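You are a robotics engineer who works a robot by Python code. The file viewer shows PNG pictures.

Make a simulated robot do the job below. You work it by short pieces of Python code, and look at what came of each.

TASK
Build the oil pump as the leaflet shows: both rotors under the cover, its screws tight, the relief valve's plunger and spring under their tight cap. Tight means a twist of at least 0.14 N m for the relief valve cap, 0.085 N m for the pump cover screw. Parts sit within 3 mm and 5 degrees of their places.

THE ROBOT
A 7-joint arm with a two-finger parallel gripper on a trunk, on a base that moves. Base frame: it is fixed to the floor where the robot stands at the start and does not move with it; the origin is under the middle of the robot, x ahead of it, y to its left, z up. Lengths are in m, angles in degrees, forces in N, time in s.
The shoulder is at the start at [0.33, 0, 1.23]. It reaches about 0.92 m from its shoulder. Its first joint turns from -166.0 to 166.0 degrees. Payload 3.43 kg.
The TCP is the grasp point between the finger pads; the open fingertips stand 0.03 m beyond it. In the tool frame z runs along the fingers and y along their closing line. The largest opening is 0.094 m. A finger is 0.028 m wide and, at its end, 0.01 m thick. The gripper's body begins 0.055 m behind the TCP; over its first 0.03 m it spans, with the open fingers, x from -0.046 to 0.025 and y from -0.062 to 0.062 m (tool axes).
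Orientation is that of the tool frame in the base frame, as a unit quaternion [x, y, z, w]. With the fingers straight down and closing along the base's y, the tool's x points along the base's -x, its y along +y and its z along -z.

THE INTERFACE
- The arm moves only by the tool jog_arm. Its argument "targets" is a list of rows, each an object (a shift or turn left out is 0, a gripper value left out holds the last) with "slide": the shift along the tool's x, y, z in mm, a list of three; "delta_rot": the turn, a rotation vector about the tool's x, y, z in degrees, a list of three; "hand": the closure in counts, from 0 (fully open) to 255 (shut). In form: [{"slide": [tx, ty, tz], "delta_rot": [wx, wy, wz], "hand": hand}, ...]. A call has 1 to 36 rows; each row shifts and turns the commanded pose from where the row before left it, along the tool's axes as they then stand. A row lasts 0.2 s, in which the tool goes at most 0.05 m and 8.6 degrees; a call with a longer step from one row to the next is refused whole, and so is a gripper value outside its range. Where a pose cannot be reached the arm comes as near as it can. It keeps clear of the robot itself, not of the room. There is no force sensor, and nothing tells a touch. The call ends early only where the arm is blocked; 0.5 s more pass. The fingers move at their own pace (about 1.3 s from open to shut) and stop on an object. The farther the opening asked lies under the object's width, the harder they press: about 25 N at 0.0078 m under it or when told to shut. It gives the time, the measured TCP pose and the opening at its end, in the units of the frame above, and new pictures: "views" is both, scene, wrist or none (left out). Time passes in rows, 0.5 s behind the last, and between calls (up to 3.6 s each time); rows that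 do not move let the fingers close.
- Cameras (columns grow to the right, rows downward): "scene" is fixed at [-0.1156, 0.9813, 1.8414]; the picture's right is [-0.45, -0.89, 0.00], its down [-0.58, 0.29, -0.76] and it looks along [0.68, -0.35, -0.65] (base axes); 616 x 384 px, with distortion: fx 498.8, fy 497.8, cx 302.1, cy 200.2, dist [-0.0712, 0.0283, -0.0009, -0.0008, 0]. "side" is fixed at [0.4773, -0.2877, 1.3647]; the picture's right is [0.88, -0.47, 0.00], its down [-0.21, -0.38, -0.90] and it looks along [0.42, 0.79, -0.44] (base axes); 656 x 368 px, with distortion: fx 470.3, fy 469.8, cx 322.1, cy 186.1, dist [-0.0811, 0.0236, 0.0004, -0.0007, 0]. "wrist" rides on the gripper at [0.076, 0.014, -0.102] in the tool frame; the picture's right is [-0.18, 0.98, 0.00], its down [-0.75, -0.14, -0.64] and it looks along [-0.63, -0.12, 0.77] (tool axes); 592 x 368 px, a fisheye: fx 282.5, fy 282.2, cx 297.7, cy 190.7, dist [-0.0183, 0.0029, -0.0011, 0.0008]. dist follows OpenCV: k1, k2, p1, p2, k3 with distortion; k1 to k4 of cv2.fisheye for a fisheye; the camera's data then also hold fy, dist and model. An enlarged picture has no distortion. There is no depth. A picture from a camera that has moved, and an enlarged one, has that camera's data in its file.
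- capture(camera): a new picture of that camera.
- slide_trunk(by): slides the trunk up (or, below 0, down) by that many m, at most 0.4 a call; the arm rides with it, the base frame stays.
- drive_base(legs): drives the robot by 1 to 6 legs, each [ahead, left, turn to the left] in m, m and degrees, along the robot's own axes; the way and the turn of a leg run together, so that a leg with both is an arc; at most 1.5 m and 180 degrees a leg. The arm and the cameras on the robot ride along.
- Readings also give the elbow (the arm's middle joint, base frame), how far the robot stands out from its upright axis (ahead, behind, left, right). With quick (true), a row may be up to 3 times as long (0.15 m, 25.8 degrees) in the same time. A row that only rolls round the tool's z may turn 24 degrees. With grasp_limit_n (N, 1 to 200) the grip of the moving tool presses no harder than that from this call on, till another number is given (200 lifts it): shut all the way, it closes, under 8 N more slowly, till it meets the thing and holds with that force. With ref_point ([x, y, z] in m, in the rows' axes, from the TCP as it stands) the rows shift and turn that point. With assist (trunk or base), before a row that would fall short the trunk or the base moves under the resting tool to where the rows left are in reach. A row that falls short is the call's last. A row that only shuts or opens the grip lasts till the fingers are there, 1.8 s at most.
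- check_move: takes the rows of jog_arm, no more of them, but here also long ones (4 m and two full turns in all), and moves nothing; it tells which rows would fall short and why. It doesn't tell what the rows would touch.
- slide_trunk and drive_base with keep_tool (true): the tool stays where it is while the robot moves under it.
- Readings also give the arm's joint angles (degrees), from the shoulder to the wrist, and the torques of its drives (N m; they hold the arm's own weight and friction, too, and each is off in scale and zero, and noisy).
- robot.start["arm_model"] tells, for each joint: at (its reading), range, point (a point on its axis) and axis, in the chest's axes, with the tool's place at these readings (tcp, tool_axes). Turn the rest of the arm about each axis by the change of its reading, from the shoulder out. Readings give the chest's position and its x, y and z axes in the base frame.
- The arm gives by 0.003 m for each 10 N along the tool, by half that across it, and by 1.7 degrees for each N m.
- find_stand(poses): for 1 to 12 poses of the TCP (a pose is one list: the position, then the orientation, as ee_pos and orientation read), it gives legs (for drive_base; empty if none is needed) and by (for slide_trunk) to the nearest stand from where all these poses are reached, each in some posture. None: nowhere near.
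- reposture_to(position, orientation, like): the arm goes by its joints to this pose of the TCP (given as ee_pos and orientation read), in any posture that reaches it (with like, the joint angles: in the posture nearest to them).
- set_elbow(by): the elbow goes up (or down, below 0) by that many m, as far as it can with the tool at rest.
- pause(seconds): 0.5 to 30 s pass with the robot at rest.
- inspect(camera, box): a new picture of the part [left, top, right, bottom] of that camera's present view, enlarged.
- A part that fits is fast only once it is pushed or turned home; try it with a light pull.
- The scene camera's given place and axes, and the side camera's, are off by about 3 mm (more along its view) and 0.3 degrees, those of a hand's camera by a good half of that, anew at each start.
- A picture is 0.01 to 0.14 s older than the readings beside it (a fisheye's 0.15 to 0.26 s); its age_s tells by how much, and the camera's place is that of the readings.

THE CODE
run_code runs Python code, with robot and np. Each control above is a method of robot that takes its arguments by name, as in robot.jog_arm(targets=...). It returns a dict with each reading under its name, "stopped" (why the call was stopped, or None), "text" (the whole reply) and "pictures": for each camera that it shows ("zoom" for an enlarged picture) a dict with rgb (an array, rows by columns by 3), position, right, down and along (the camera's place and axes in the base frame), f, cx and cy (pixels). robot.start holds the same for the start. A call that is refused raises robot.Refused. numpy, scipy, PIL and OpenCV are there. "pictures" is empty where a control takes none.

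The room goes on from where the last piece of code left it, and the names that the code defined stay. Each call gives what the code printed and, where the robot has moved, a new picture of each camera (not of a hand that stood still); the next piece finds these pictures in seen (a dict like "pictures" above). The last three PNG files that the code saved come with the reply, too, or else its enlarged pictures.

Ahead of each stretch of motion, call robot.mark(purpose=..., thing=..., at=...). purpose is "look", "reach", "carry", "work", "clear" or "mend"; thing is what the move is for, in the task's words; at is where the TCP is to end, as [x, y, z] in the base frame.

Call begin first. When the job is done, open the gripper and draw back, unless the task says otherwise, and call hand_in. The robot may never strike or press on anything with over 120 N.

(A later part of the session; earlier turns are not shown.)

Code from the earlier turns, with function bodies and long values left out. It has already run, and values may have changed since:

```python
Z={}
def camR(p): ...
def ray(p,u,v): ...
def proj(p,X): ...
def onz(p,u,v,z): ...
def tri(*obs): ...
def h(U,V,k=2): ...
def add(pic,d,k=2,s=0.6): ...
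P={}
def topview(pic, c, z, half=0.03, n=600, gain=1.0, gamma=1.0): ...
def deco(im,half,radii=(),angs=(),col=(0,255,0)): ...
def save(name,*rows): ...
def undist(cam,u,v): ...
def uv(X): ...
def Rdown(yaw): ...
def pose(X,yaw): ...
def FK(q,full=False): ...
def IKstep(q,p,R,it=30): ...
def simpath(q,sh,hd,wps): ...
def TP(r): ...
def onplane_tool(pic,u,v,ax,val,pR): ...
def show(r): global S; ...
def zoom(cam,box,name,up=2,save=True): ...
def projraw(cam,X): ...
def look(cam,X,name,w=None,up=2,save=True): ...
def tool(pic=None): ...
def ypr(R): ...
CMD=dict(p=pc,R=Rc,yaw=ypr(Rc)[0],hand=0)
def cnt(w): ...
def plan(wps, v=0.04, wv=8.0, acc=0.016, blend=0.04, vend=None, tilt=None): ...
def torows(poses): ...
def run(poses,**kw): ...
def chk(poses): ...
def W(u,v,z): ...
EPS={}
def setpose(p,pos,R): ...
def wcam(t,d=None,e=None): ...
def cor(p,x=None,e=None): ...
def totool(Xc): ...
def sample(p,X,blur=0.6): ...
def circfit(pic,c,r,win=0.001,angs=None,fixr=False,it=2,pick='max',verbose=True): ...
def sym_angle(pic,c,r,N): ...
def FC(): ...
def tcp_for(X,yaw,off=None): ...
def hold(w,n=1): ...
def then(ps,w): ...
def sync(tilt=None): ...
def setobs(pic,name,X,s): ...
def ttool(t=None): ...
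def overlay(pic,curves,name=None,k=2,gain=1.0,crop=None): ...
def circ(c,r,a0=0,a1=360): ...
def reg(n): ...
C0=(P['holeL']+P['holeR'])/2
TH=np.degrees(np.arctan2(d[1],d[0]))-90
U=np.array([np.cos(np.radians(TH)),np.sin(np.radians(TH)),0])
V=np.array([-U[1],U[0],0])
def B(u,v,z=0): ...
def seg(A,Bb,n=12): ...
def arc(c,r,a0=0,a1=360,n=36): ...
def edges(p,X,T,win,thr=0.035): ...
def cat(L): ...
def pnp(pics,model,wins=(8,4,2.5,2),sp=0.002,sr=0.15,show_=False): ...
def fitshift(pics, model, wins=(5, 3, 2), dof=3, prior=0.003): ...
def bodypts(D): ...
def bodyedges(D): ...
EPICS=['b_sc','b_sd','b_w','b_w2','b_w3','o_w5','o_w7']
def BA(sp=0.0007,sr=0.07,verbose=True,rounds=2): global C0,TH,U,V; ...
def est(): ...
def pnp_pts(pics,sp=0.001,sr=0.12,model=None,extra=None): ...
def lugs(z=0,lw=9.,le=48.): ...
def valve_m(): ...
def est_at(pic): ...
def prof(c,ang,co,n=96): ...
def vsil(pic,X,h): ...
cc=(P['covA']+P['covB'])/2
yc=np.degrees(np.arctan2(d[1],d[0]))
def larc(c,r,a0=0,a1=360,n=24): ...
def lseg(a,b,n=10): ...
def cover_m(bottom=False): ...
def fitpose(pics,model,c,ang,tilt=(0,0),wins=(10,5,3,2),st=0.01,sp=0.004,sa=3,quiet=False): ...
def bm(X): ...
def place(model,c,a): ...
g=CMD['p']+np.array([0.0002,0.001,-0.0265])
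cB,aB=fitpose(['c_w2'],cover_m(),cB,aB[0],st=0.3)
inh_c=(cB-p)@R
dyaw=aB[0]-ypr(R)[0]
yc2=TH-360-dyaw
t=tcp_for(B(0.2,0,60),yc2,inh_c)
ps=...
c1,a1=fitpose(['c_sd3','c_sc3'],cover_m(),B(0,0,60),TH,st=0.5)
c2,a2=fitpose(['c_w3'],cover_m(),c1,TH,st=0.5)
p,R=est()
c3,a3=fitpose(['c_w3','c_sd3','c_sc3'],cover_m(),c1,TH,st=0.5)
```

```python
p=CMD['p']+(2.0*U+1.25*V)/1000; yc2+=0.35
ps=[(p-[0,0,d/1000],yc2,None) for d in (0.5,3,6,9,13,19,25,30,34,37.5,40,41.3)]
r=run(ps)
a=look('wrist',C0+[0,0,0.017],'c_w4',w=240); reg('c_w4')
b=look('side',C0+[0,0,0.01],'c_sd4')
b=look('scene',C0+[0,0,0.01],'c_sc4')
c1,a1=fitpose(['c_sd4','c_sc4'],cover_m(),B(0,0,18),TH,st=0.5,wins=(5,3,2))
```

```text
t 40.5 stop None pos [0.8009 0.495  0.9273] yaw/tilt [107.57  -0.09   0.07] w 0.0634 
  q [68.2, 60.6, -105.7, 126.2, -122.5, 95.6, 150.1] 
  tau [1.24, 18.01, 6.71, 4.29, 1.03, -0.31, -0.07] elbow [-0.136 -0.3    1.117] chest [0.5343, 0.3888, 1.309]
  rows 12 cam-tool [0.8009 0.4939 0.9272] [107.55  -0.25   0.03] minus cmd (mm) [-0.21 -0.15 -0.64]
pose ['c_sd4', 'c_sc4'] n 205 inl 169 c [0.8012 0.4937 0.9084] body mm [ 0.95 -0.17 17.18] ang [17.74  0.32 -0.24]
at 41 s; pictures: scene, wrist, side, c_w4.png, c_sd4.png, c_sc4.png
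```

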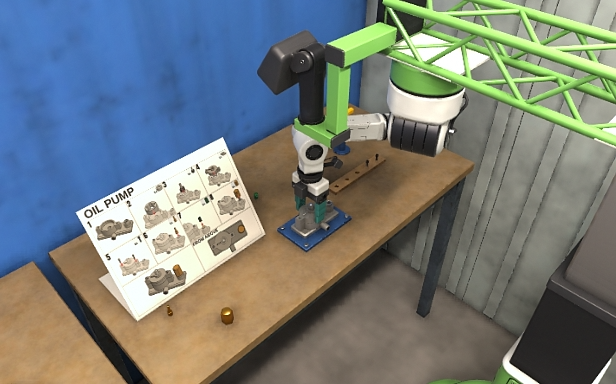

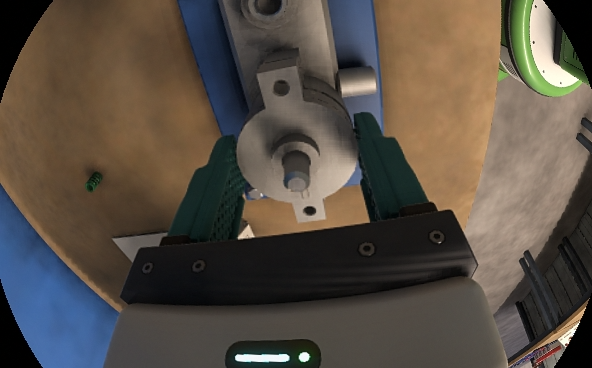

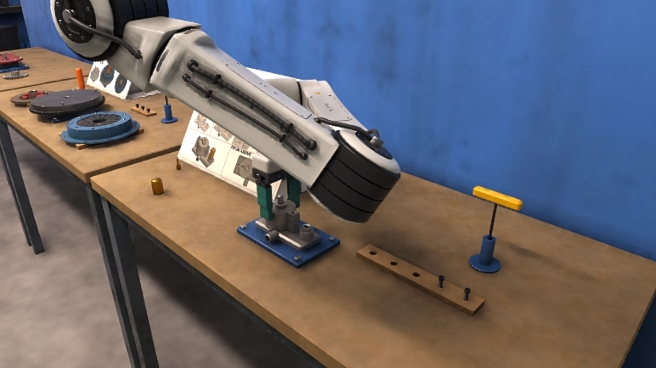

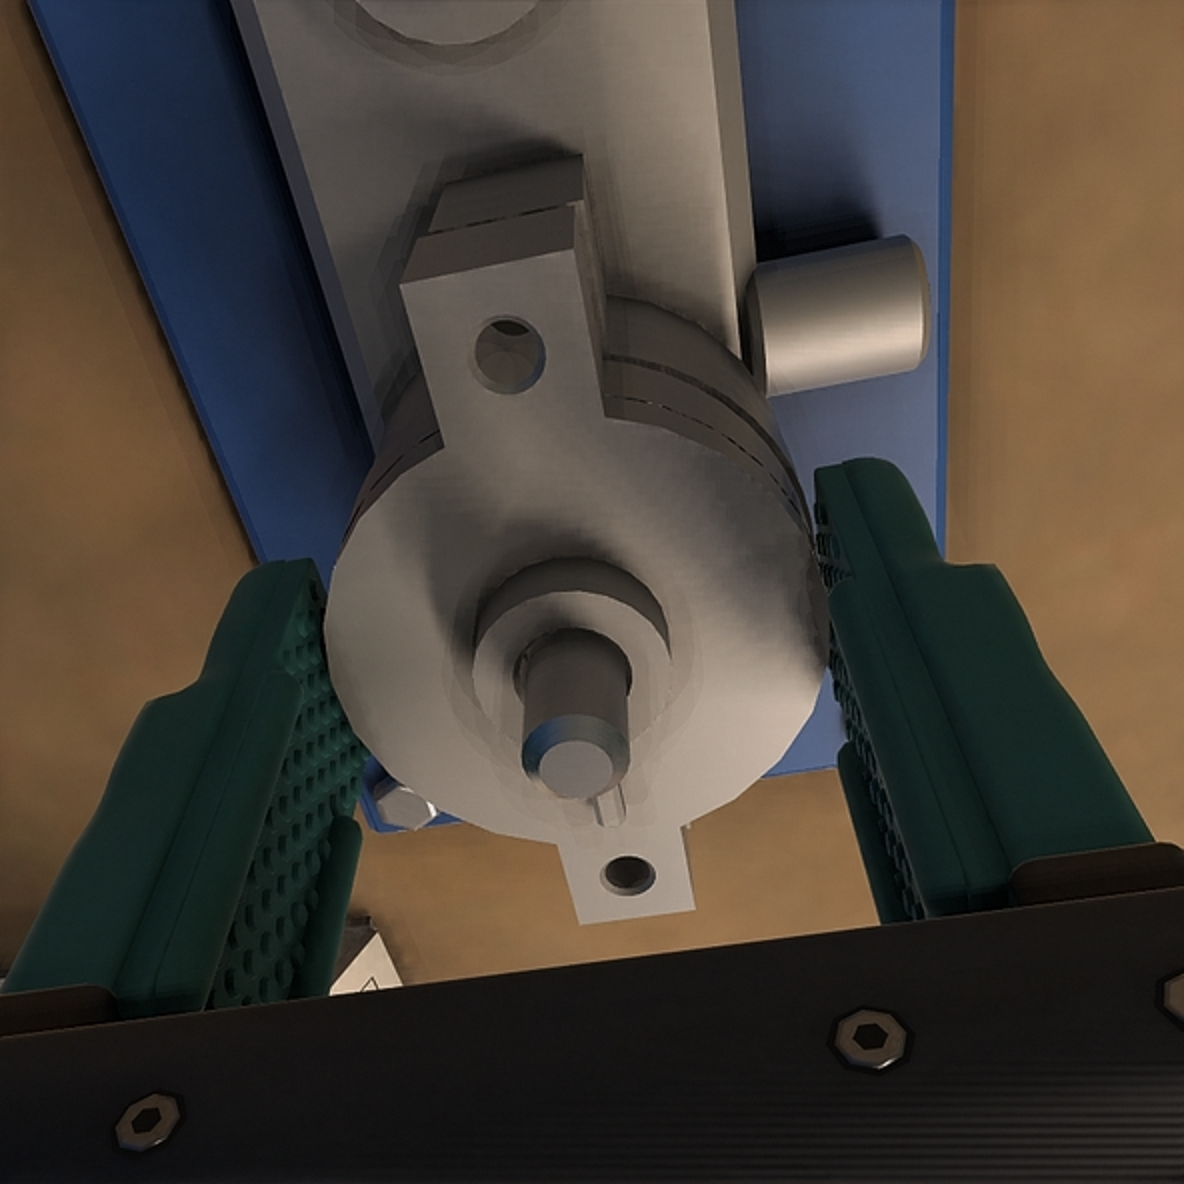

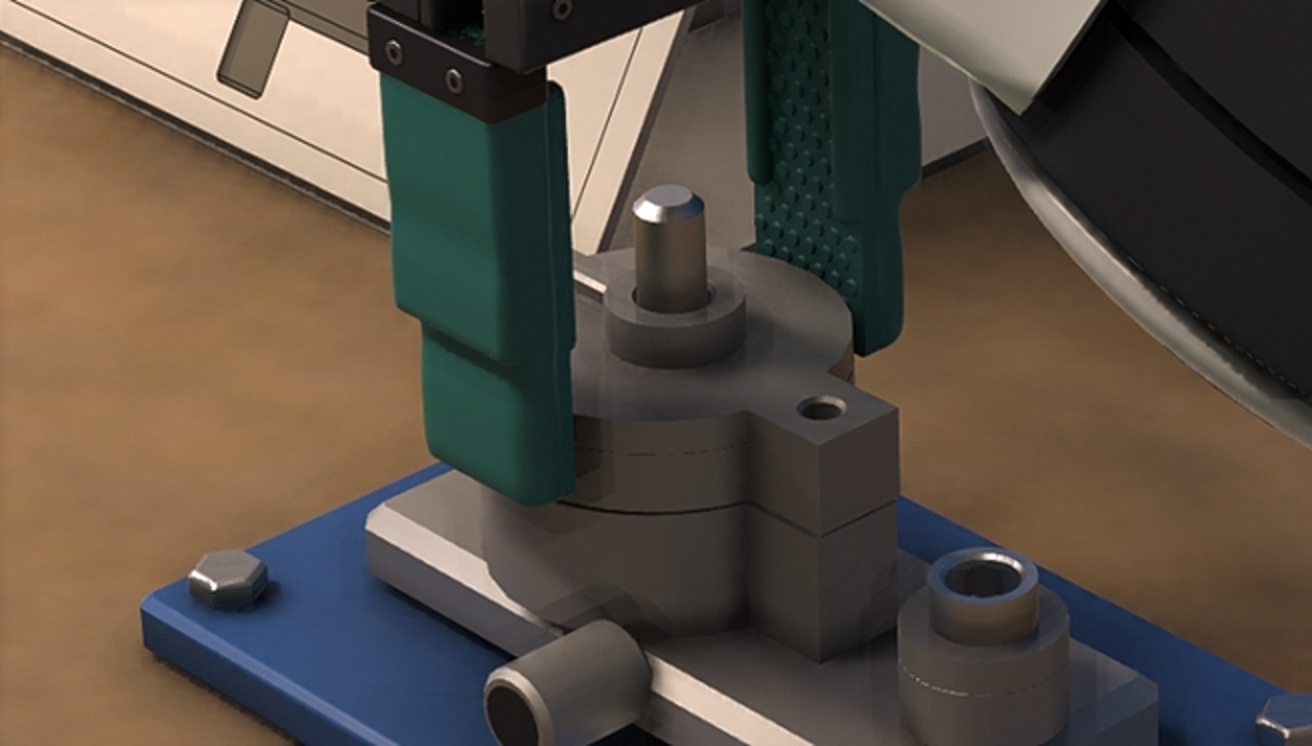

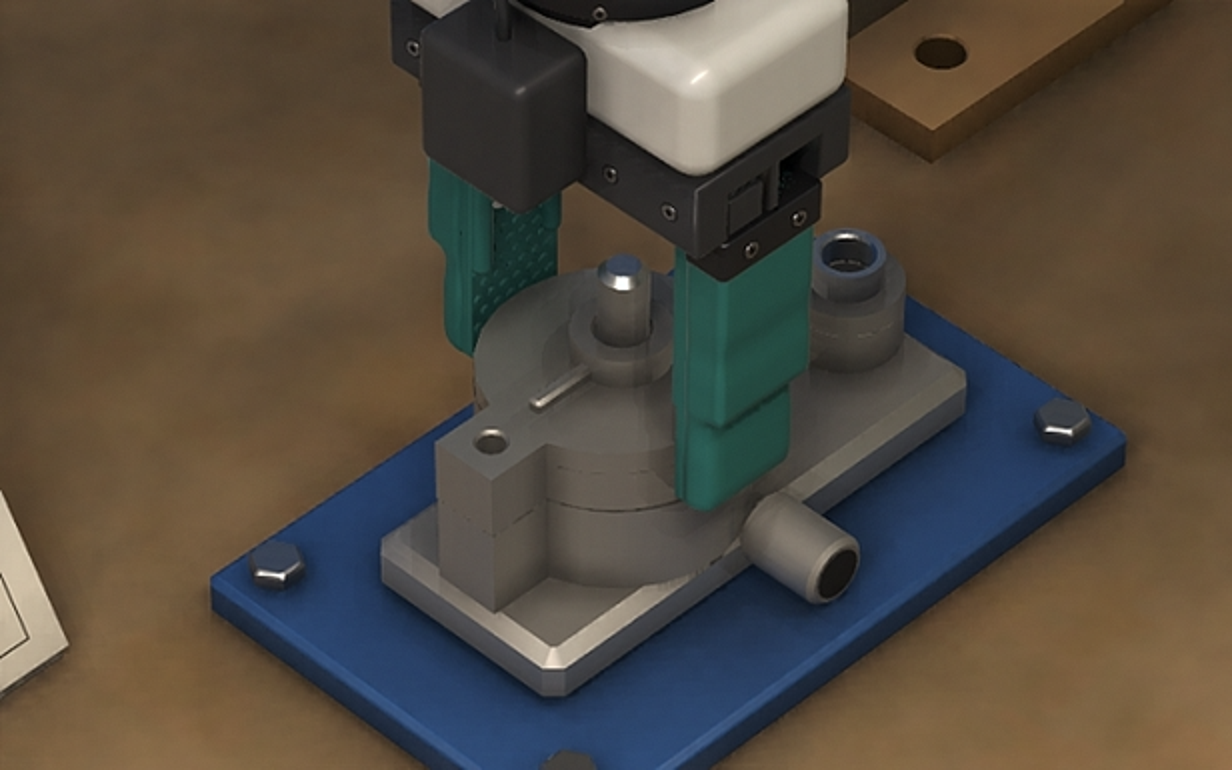

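```python
p=CMD['p']+(-0.95*U+0.15*V)/1000
robot.mark(purpose='work',thing='pump cover',at=list(p-[0,0,0.0008]))
r=run([(p,yc2,None),(p,yc2,None),(p-[0,0,0.0008],yc2,None)])
b=look('side',C0+[0,0,0.01],'c_sd5')
b=look('scene',C0+[0,0,0.01],'c_sc5',save=False)
a=look('wrist',B(0,-40,10),'c_w5',w=98); reg('c_w5')
c1,a1=fitpose(['c_sd5','c_sc5'],cover_m(),B(0,0,17),TH,st=0.5,wins=(5,3,2))
```

```text
t 41.3 stop None pos [0.8008 0.495  0.9273] yaw/tilt [107.57  -0.09   0.07] w 0.0634 
  q [68.2, 60.6, -105.7, 126.2, -122.5, 95.6, 150.1] 
  tau [0.91, 17.45, 6.02, 3.47, 0.96, -0.29, -0.16] elbow [-0.136 -0.3    1.117] chest [0.5343, 0.3888, 1.3091]
  rows 3 cam-tool [0.801  0.4939 0.9272] [107.58  -0.23  -0.01] minus cmd (mm) [ 0.78 -0.03  0.14]
pose ['c_sd5', 'c_sc5'] n 207 inl 174 c [0.8012 0.4937 0.9084] body mm [ 0.92 -0.19 17.22] ang [17.7   0.28 -0.31]
at 41 s; pictures: scene, wrist, side, c_sd5.png, c_w5.png
```

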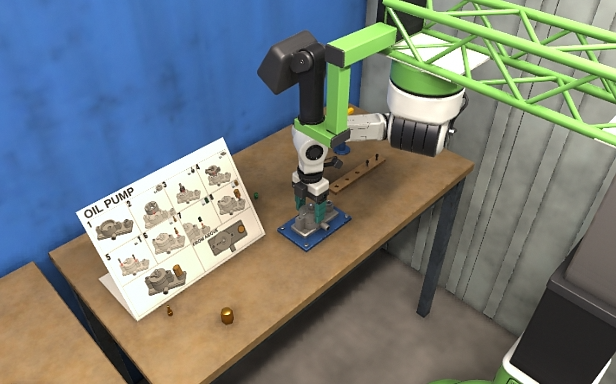

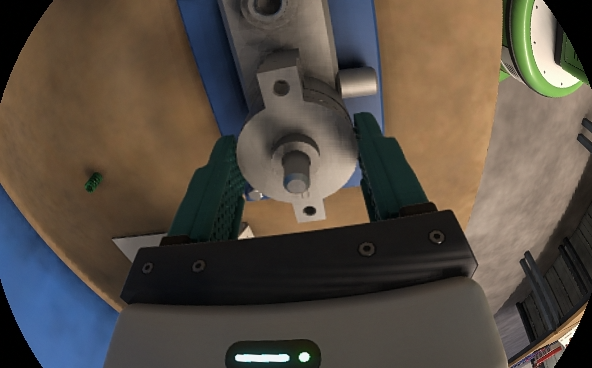

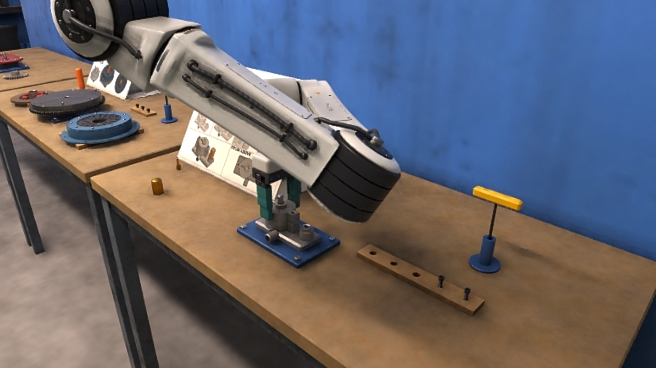

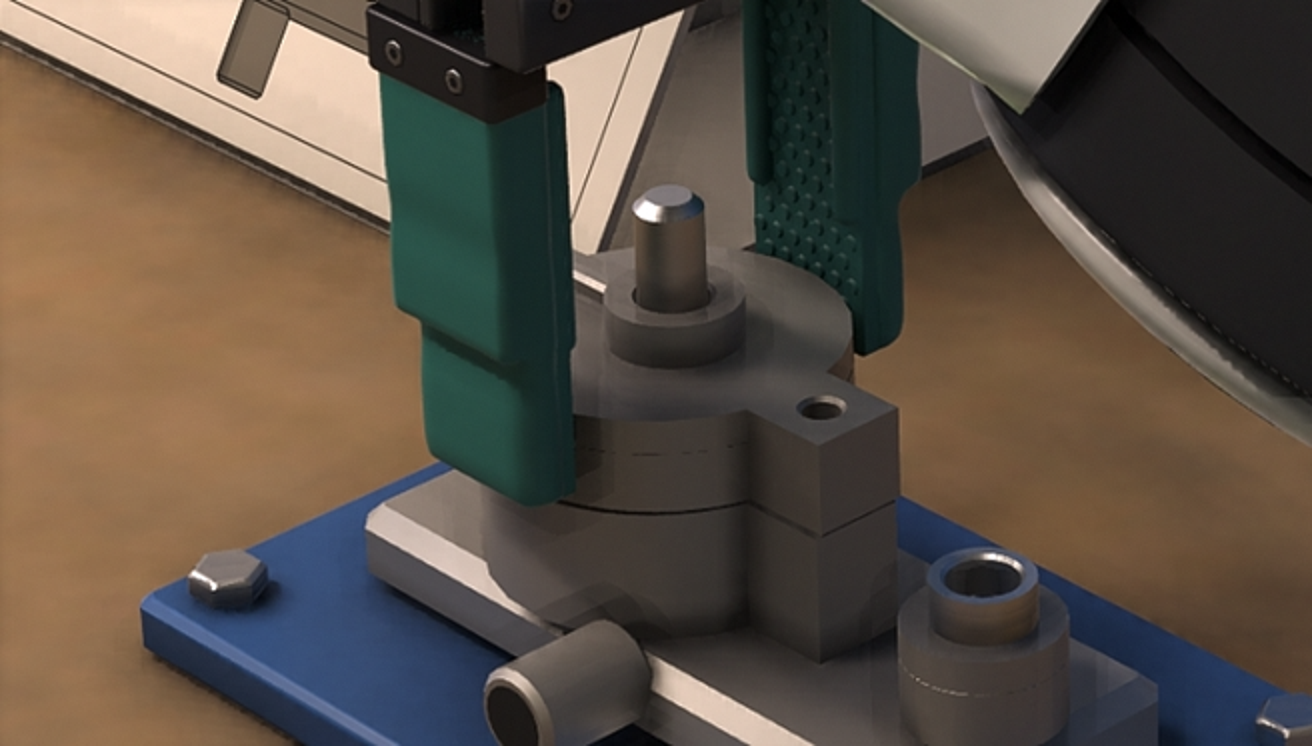

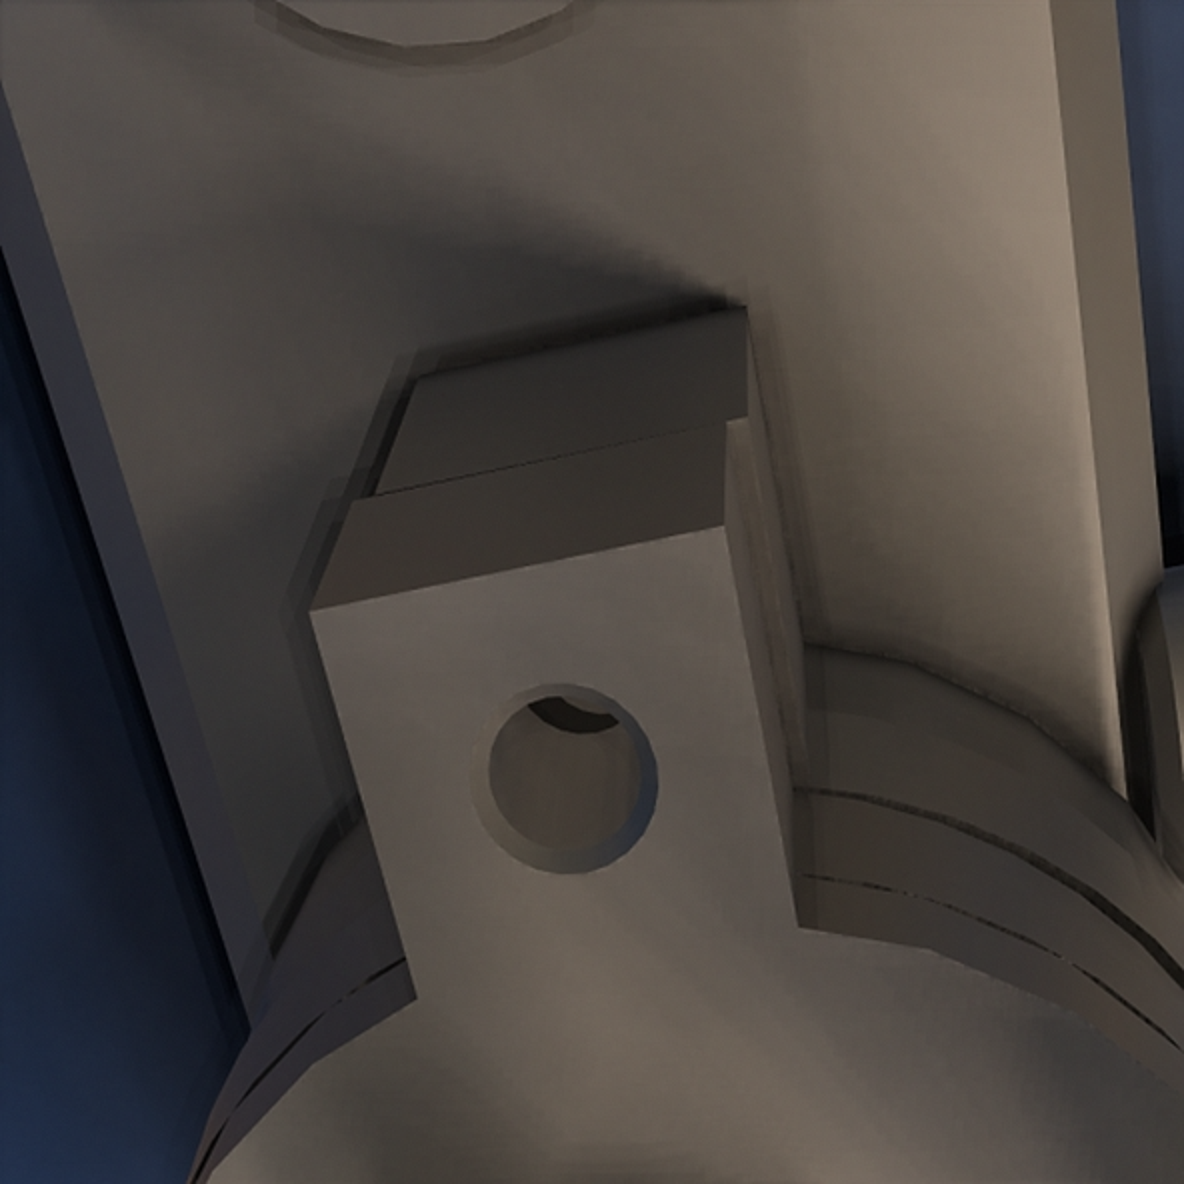

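```python
p=CMD['p']+[0,0,0.002]-0.0002*U
r=run([(p,yc2,None),(p,yc2,None)])
b=look('side',C0+[0,0,0.01],'c_sd5',save=False)
b=look('scene',C0+[0,0,0.01],'c_sc5',save=False)
a=look('wrist',B(0,-40,10),'c_w5',w=98); reg('c_w5')
c1,a1=fitpose(['c_sd5','c_sc5'],cover_m(),B(0,0,18),TH,st=0.5,wins=(5,3,2))
```

```text
t 41.8 stop None pos [0.8009 0.4946 0.9272] yaw/tilt [107.57  -0.09   0.07] w 0.0634 
  q [68.1, 60.7, -105.5, 126.3, -122.4, 95.7, 150.2] 
  tau [0.46, 18.3, 6.63, 4.4, 1.41, -0.08, -0.07] elbow [-0.135 -0.303  1.12 ] chest [0.5343, 0.3888, 1.309]
  rows 2 cam-tool [0.8037 0.4937 0.9282] [107.71  -0.18  -0.03] minus cmd (mm) [ 3.65 -0.16 -0.82]
pose ['c_sd5', 'c_sc5'] n 208 inl 175 c [0.8012 0.4936 0.9097] body mm [ 0.92 -0.25 18.47] ang [17.64  0.2  -0.29]
at 42 s; pictures: scene, wrist, side, c_w5.png
```

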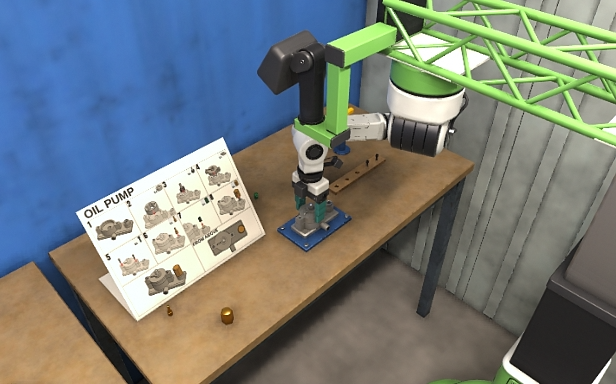

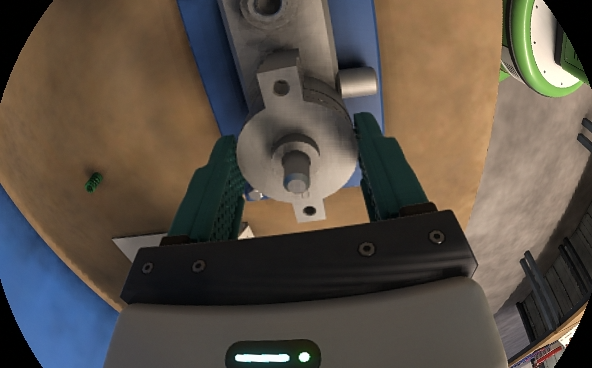

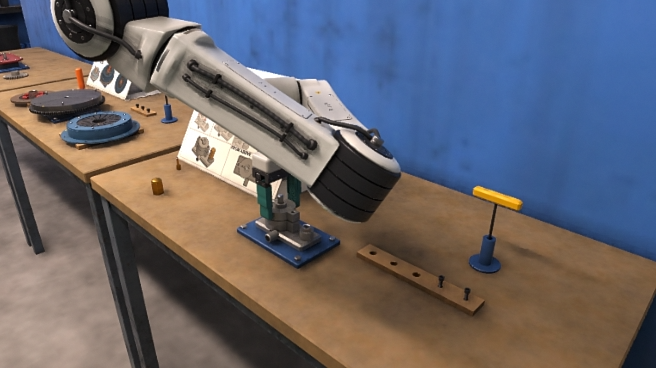

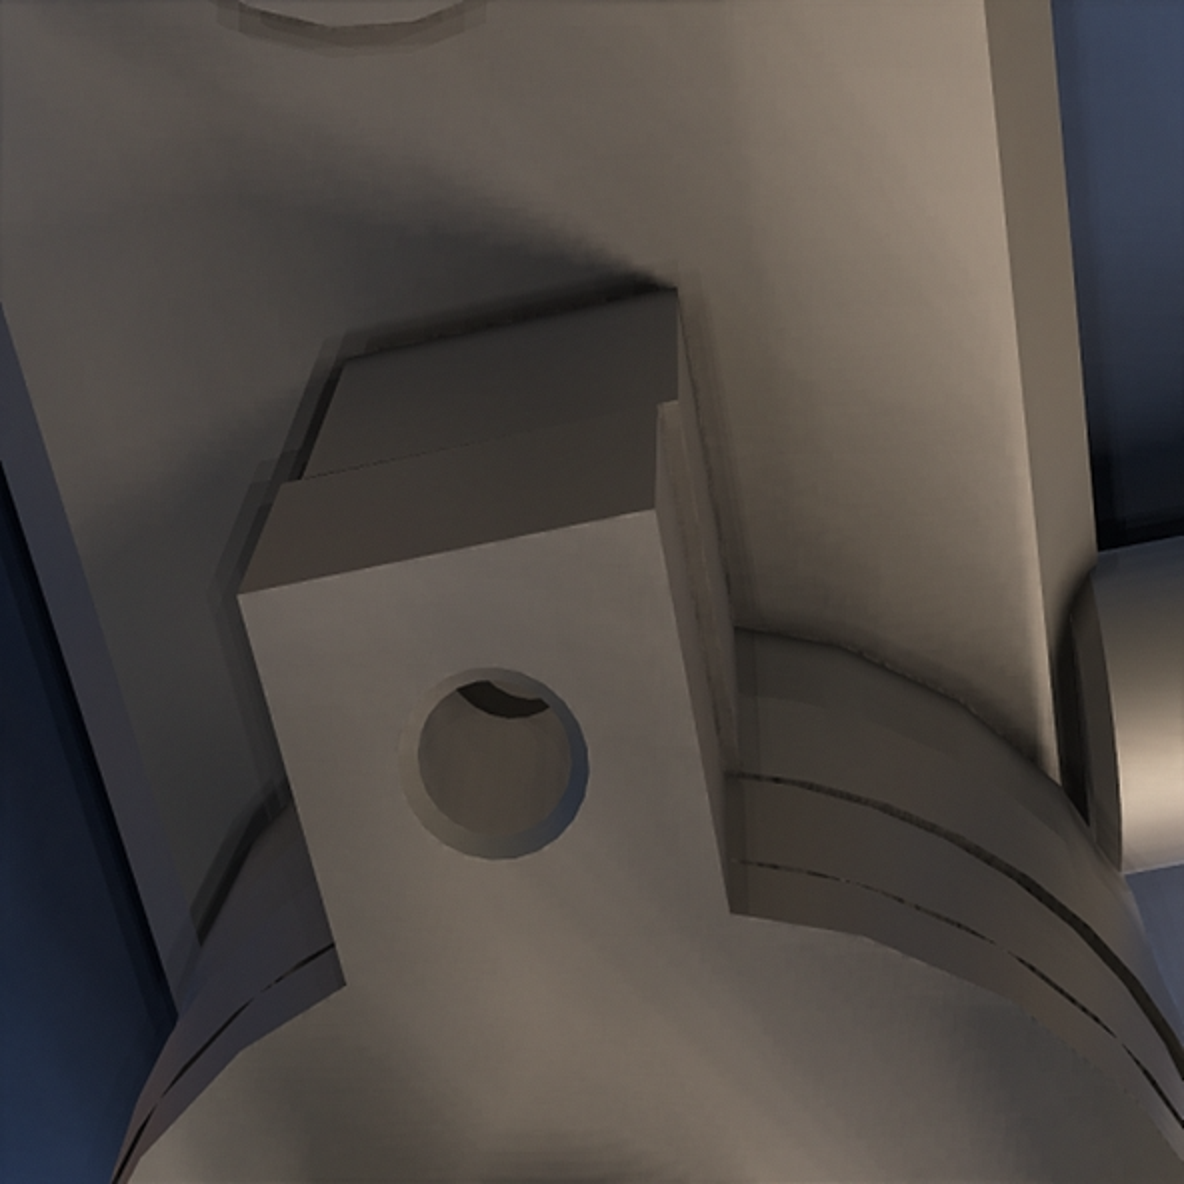

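```python
p=CMD['p']-0.0008*U+0.0002*V
r=run([(p,yc2,None),(p,yc2,None)])
b=look('side',C0+[0,0,0.01],'c_sd5',save=False)
b=look('scene',C0+[0,0,0.01],'c_sc5',save=False)
a=look('wrist',B(0,-40,10),'c_w5',w=98,up=1); reg('c_w5')
c1,a1=fitpose(['c_sd5','c_sc5'],cover_m(),B(0,0,18),TH,st=0.5,wins=(5,3,2))
```

```text
t 42.6 stop None pos [0.8011 0.4931 0.9279] yaw/tilt [107.66   0.     0.  ] w 0.0634 
  q [68.3, 60.7, -105.6, 126.5, -122.4, 95.7, 150.3] 
  tau [0.49, 17.84, 6.72, 4.05, 1.54, -0.13, -0.12] elbow [-0.132 -0.301  1.12 ] chest [0.5343, 0.3888, 1.3091]
  rows 2 cam-tool [0.8002 0.4932 0.929 ] [107.71  -0.17  -0.09] minus cmd (mm) [ 0.99 -0.59 -0.02]
pose ['c_sd5', 'c_sc5'] n 208 inl 171 c [0.8002 0.4933 0.9099] body mm [-0.1  -0.27 18.65] ang [17.75  0.22 -0.24]
at 43 s; pictures: scene, wrist, side, c_w5.png
```

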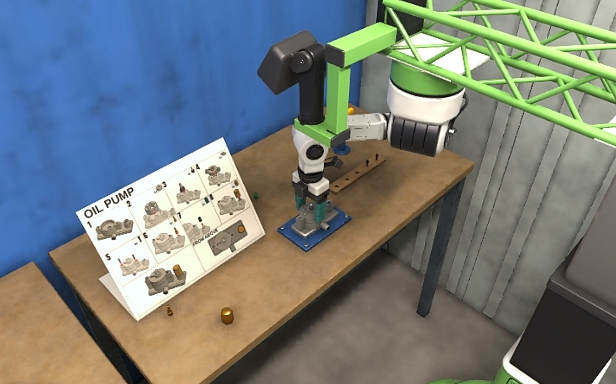

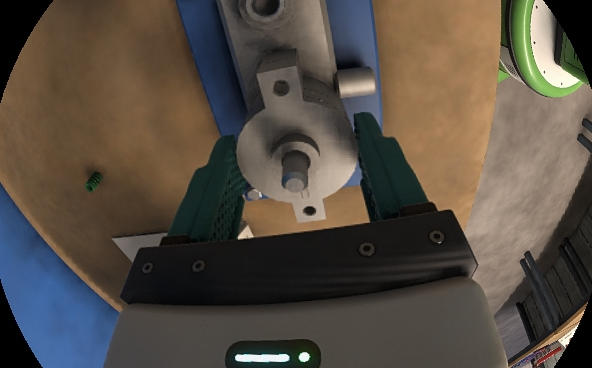

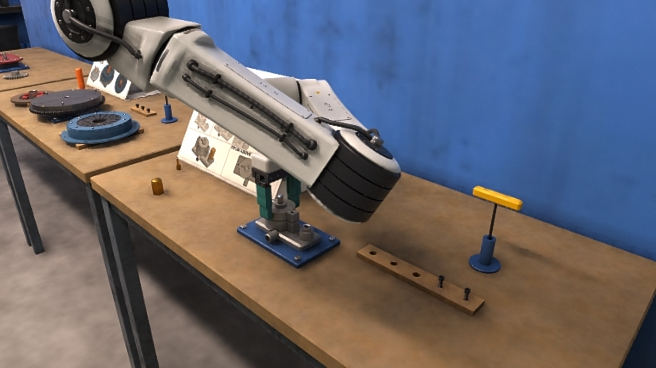

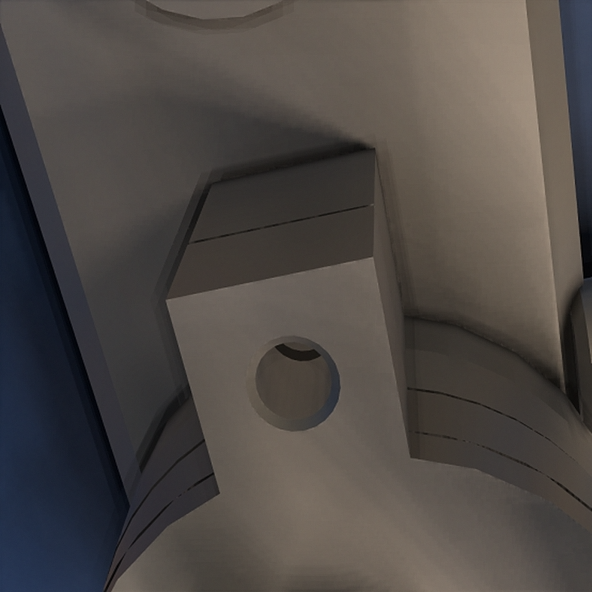

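```python
p=CMD['p']-[0,0,0.0024]
robot.mark(purpose='carry',thing='pump cover',at=list(p))
r=run([(p,yc2,None),(p,yc2,None),(p,yc2,None),(p,yc2,0.078)])
b=look('side',C0+[0,0,0.01],'c_sd6',save=False)
b=look('scene',C0+[0,0,0.01],'c_sc6',save=False)
c1,a1=fitpose(['c_sd6','c_sc6'],cover_m(),B(0,0,17),TH,st=0.5,wins=(5,3,2))
# add the reversed-hand views to the calibration while at rest
EPICS+=['i_w3']; EPS[Z['c_w3']['t']]
def refobs(pic,names,s=0.6):
    for n in names: setobs(pic,n,P[n],s)
refobs('c_w3b',['valve','LRn','LRf'],0.4); refobs('c_w3',['valve','LRn','LRf'],0.4)
P['cov3']=c3; 
for n in('c_sd3','c_sc3'): setobs(n,'cov3',fitpose(['c_sd3','c_sc3'],cover_m(),c3,TH,st=0.5,quiet=True)[0],0.3)
setobs('c_w3','cov3',c2,0.3)
BA(0.0008,0.1,rounds=1); print(FC()*1000); print(P['s1'],P['s2'],P['rNLb'])
```

```text
t 43.9 stop None pos [0.7994 0.4938 0.9247] yaw/tilt [107.57  -0.07  -0.09] w 0.0786 
  q [68.3, 60.5, -106.1, 126.4, -122.9, 95.5, 150.3] 
  tau [1.03, 17.83, 6.58, 4.2, 1.42, -0.13, -0.12] elbow [-0.138 -0.301  1.117] chest [0.5343, 0.3888, 1.309]
  rows 4 cam-tool [0.7994 0.4944 0.9249] [107.67  -0.17  -0.12] minus cmd (mm) [ 0.2   0.63 -1.81]
pose ['c_sd6', 'c_sc6'] n 246 inl 198 c [0.8001 0.4934 0.9082] body mm [-0.2  -0.16 17.01] ang [17.79  0.08  0.04]
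rms 0.8744930766572433 cost 222.6877636403851 C0 [0.8008 0.4941 0.8908] 17.70774493585338 {'lw': np.float64(9.0), 'le': np.float64(48.05), 'R': np.float64(32.01), 'hv': np.float64(39.07), 'vv': np.float64(78.05), 'vz': np.float64(2.02), 'vr': np.float64(8.95), 'bz': np.float64(-23.51), 'bu': np.float64(48.12), 'bv1': np.float64(63.02), 'bv2': np.float64(103.01), 'boz': np.float64(-35.13), 'ecc': np.float64(2.56), 'fz': np.float64(-11.83)}
  big ('b_w2', 'LLf') [2.9614 0.6939]
  big ('o_sc5', 'T_g1') [-1.0655 -2.5797]
  big ('o_sc5', 'T_g2') [-0.5027 -3.0448]
  big ('o_w5', 'BLn') [-1.7042 -2.733 ]
  big ('o_w7', 'LRf') [-2.8223  1.1311]
scene [ 0.3364  0.5933 -2.5753] [-0.2893 -0.1779  0.1678]
side [ 2.1302  2.196  -1.5935] [-0.0029  0.0085 -0.1052]
wrist [ 0.2723 -0.2135 -2.9313] [-0.0163 -0.0157  0.0684]
 eps 0.0 [ 0.18  0.01 -0.29] [ 0.016  0.096 -0.01 ]
 eps 4.6 [ 0.72 -0.07 -0.23] [0.048 0.06  0.053]
 eps 10.1 [ 0.28 -1.18 -0.15] [-0.132  0.251  0.006]
 eps 12.5 [ 0.12 -0.04  0.14] [-0.001 -0.003  0.   ]
 eps 15.1 [-0.15  0.28 -0.04] [-0.081 -0.286 -0.065]
 eps 16.6 [ 0.15  0.92 -0.12] [-0.014 -0.118 -0.088]
 eps 20.1 [-1.05  0.32  1.08] [ 0.023  0.067 -0.043]
 eps 24.7 [0.31 0.47 1.03] [ 0.016 -0.004  0.125]
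 eps 37.8 [-0.59 -0.37 -1.12] [-0.029  0.012 -0.022]
[-0.21   -0.5611 29.9319]
[0.9711 0.1911 0.8699] [0.9864 0.1434 0.8699] [0.899  0.3519 0.8386]
at 44 s; pictures: scene, wrist, side, 222_zoom.png, 224_zoom.png
```

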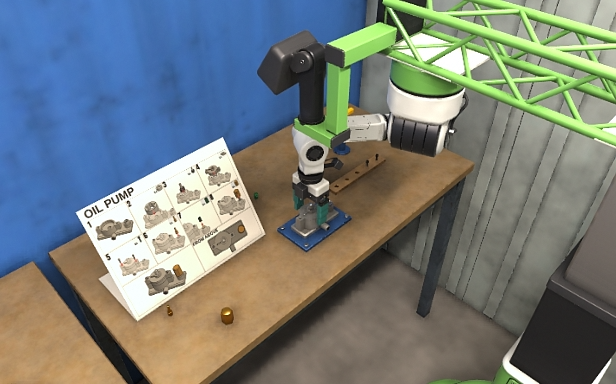

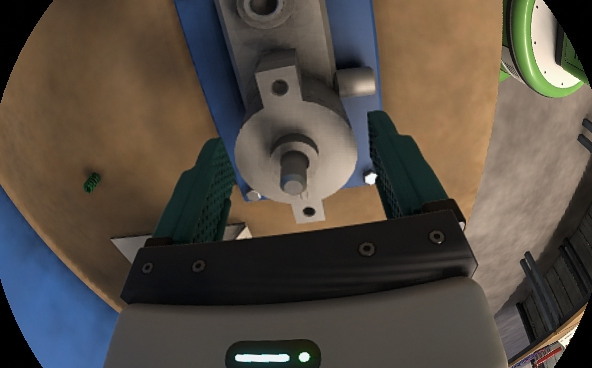

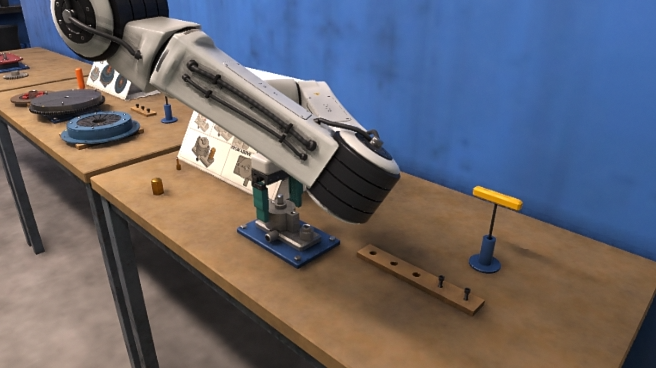

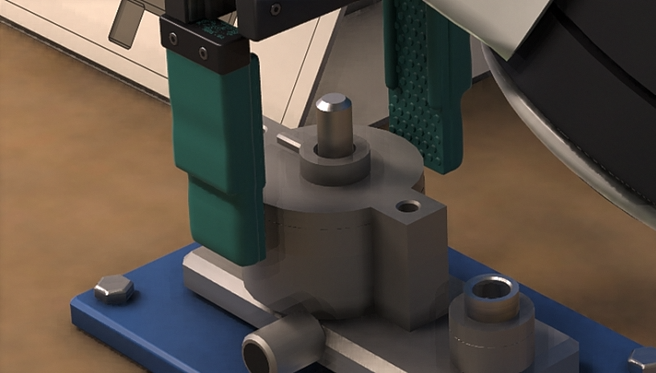

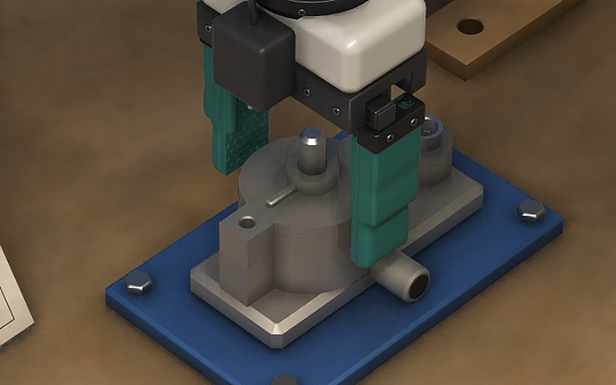

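```python
p=CMD['p'].copy(); ys=-72.0
t=tcp_for(P['s1']+[0,0,0.012],ys)
ps=plan([([p[0],p[1],0.955],yc2,0.078),([p[0],p[1],0.995],yc2+12,0.06),([t[0],t[1],0.96],ys-8,0.024),(t,ys,0.024)],blend=[0.01,0.02,0.04],v=0.04,wv=8.5,acc=0.014)
for x in ps[:8]: print(np.round(bm(x[0])),round(x[1]),x[2])
chk(ps)
robot.mark(purpose='reach',thing='pump cover screw',at=list(t-[0,0,0.018]))
r=run(ps)
a=look('wrist',P['s1'],'s_w1',w=98)
a=look('wrist',P['rh2'],'s_w1b',w=220)
b=look('side',P['s1'],'s_sd1')
```

```text
[-2.  0. 49.] -252 0.078
[-2.  0. 74.] -249 0.06
[-1. -1. 99.] -241 0.06
[  2. -15. 103.] -233 0.024
[  5. -33. 101.] -225 0.024
[  9. -50.  99.] -217 0.024
[ 13. -67.  97.] -208 0.024
[ 16. -85.  95.] -200 0.024
25 every row is in reach
t 49.4 stop None pos [0.9701 0.1918 0.9109] yaw/tilt [-72.18   0.07   0.09] w 0.0238 
  q [86.0, 83.2, -113.4, 86.7, -95.8, 66.3, -87.2] 
  tau [1.31, 27.77, 7.53, 1.77, 1.19, -0.24, -0.02] elbow [-0.226 -0.383  1.251] chest [0.5351, 0.3886, 1.3078]
  rows 25 cam-tool [0.9718 0.191  0.9087] [-72.25   0.12   0.05] minus cmd (mm) [ 0.19 -0.53 -3.13]
at 49 s; pictures: scene, wrist, side, s_w1.png, s_w1b.png, s_sd1.png
```

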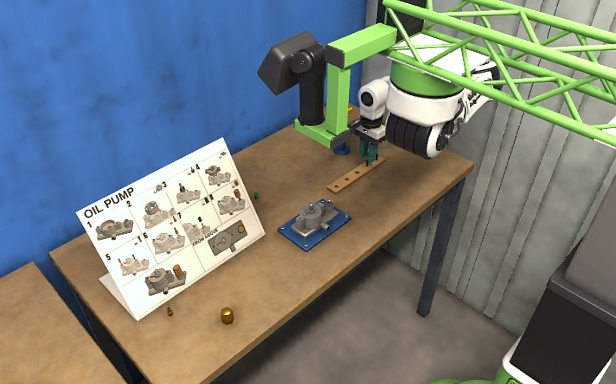

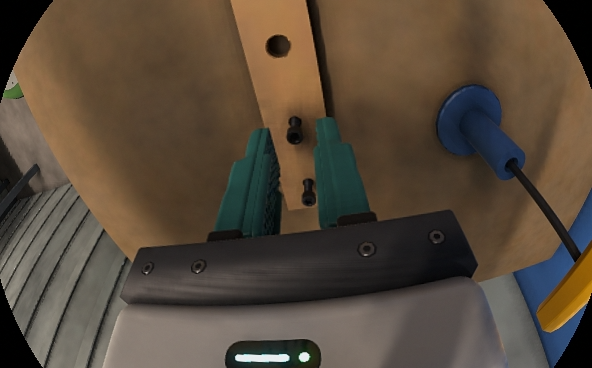

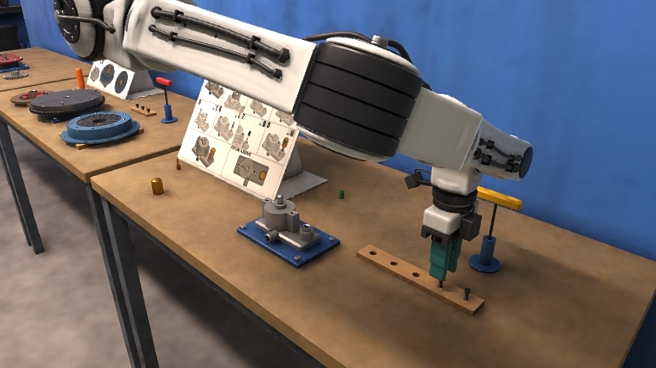

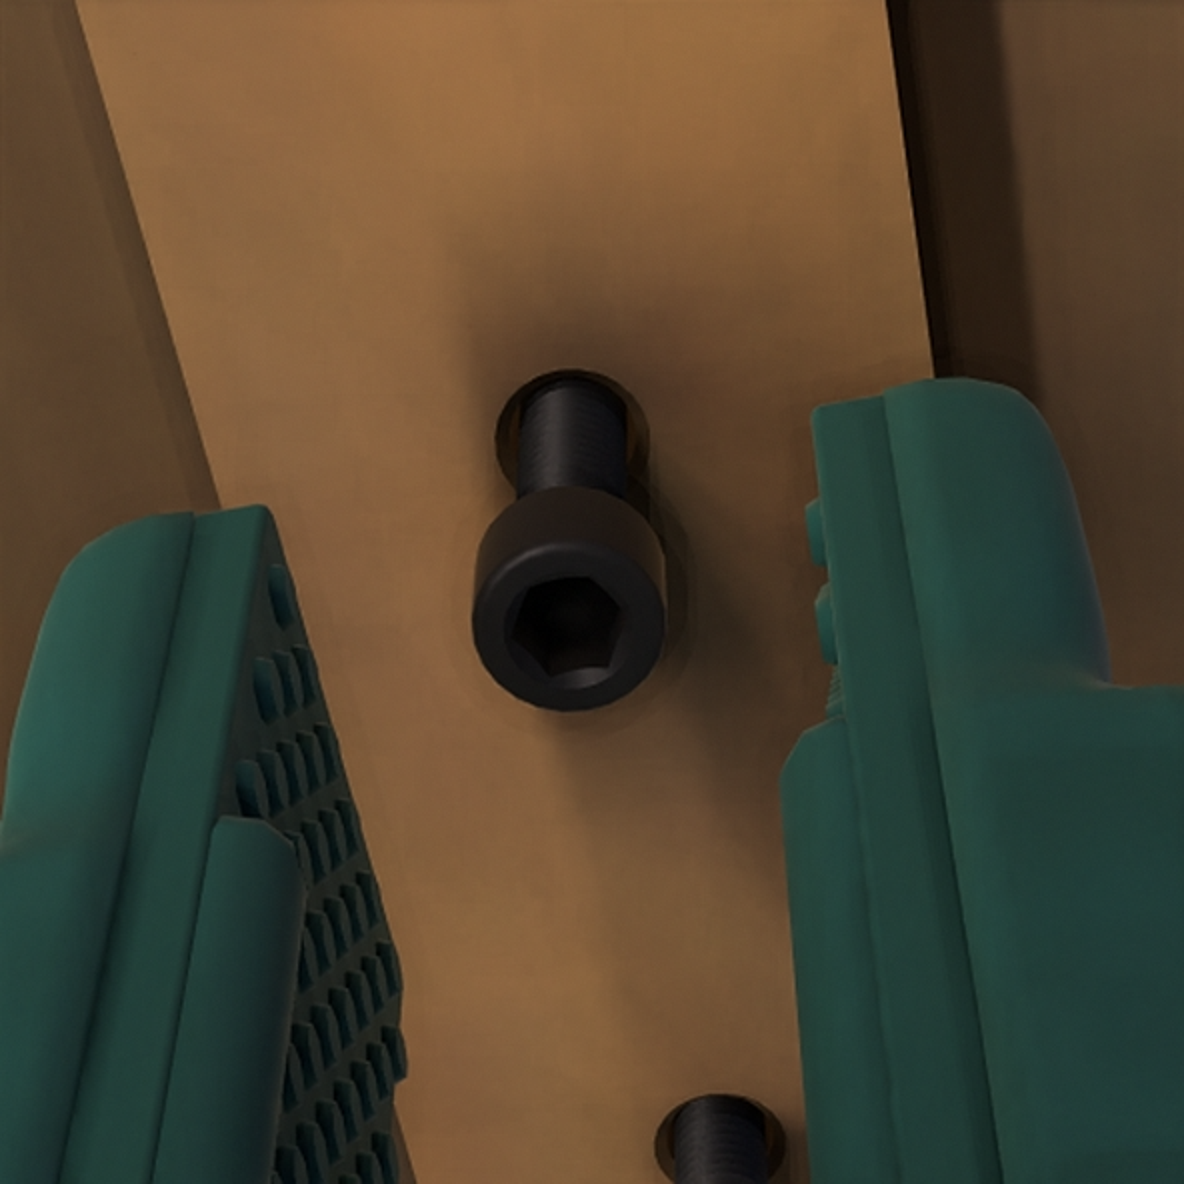

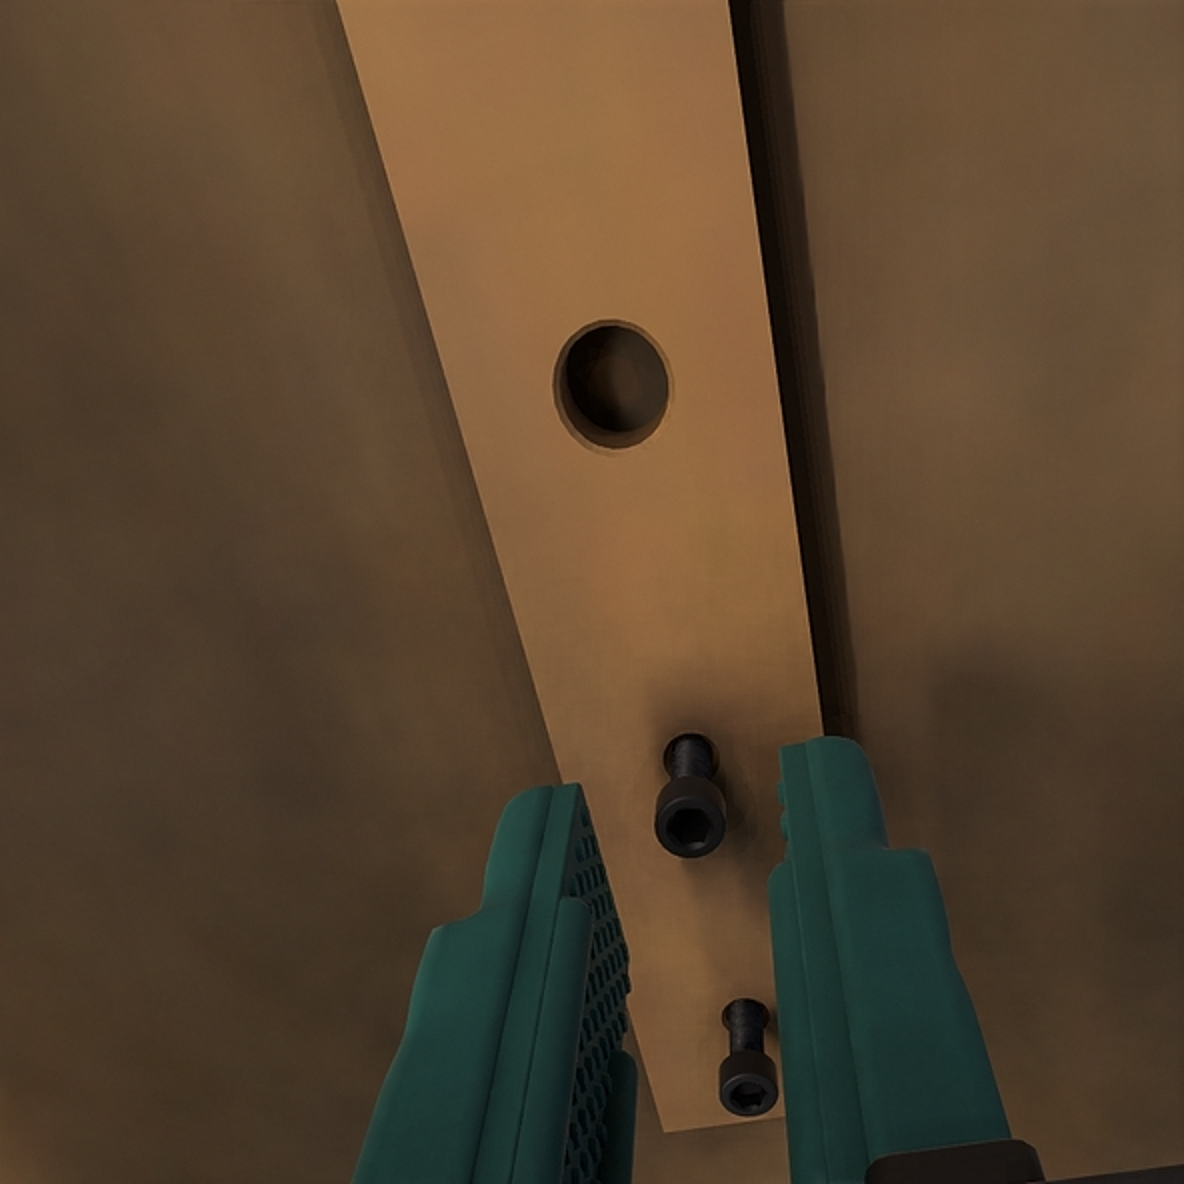

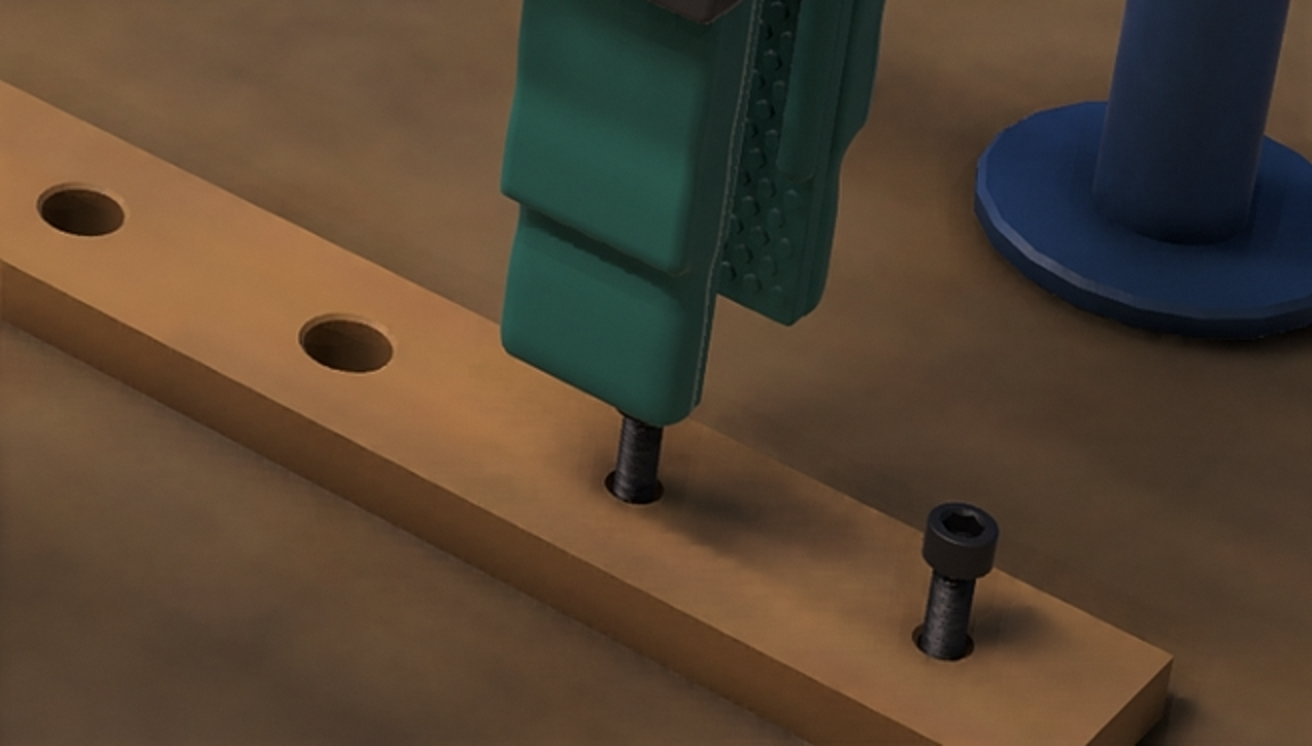

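```python
add('s_w1b',dict(rh2=(613,387),s2=(748,1096),rNRt=(664,1132)),s=0.8); add('s_w1',dict(s1=(568,628)),s=1.5)
pnp_pts(['s_w1','s_w1b'],sp=0.0012)
p,R=est(); print('fingers minus head top (u,v,z)',(p+R@FC()-P['s1'])@np.c_[U,V,[0,0,1]]*1000)
k=p+R@(FC()+[-0.0137,0.0119+0.0012,0]); print((proj(cor('s_sd1'),k)[0]+0.5)*2-0.5)
save('t1',deco(topview('s_w1',P['s1'],P['s1'][2],0.007,700,4,0.7),0.007,[0.005,0.003],[0,90]))
a=zoom('wrist',[430,75,592,290],'k_w1')
b=look('side',P['kstand']+[0,0,0.02],'k_sd1')
```

```text
pnp ['s_w1', 's_w1b'] n 8 rms 0.39 eps [ 0.93  0.23 -1.09] [ 0.012 -0.007  0.002]
fingers minus head top (u,v,z) [ 1.032  -0.5453  7.764 ]
[792.228  328.1733]
at 49 s; pictures: t1.png, k_w1.png, k_sd1.png
```

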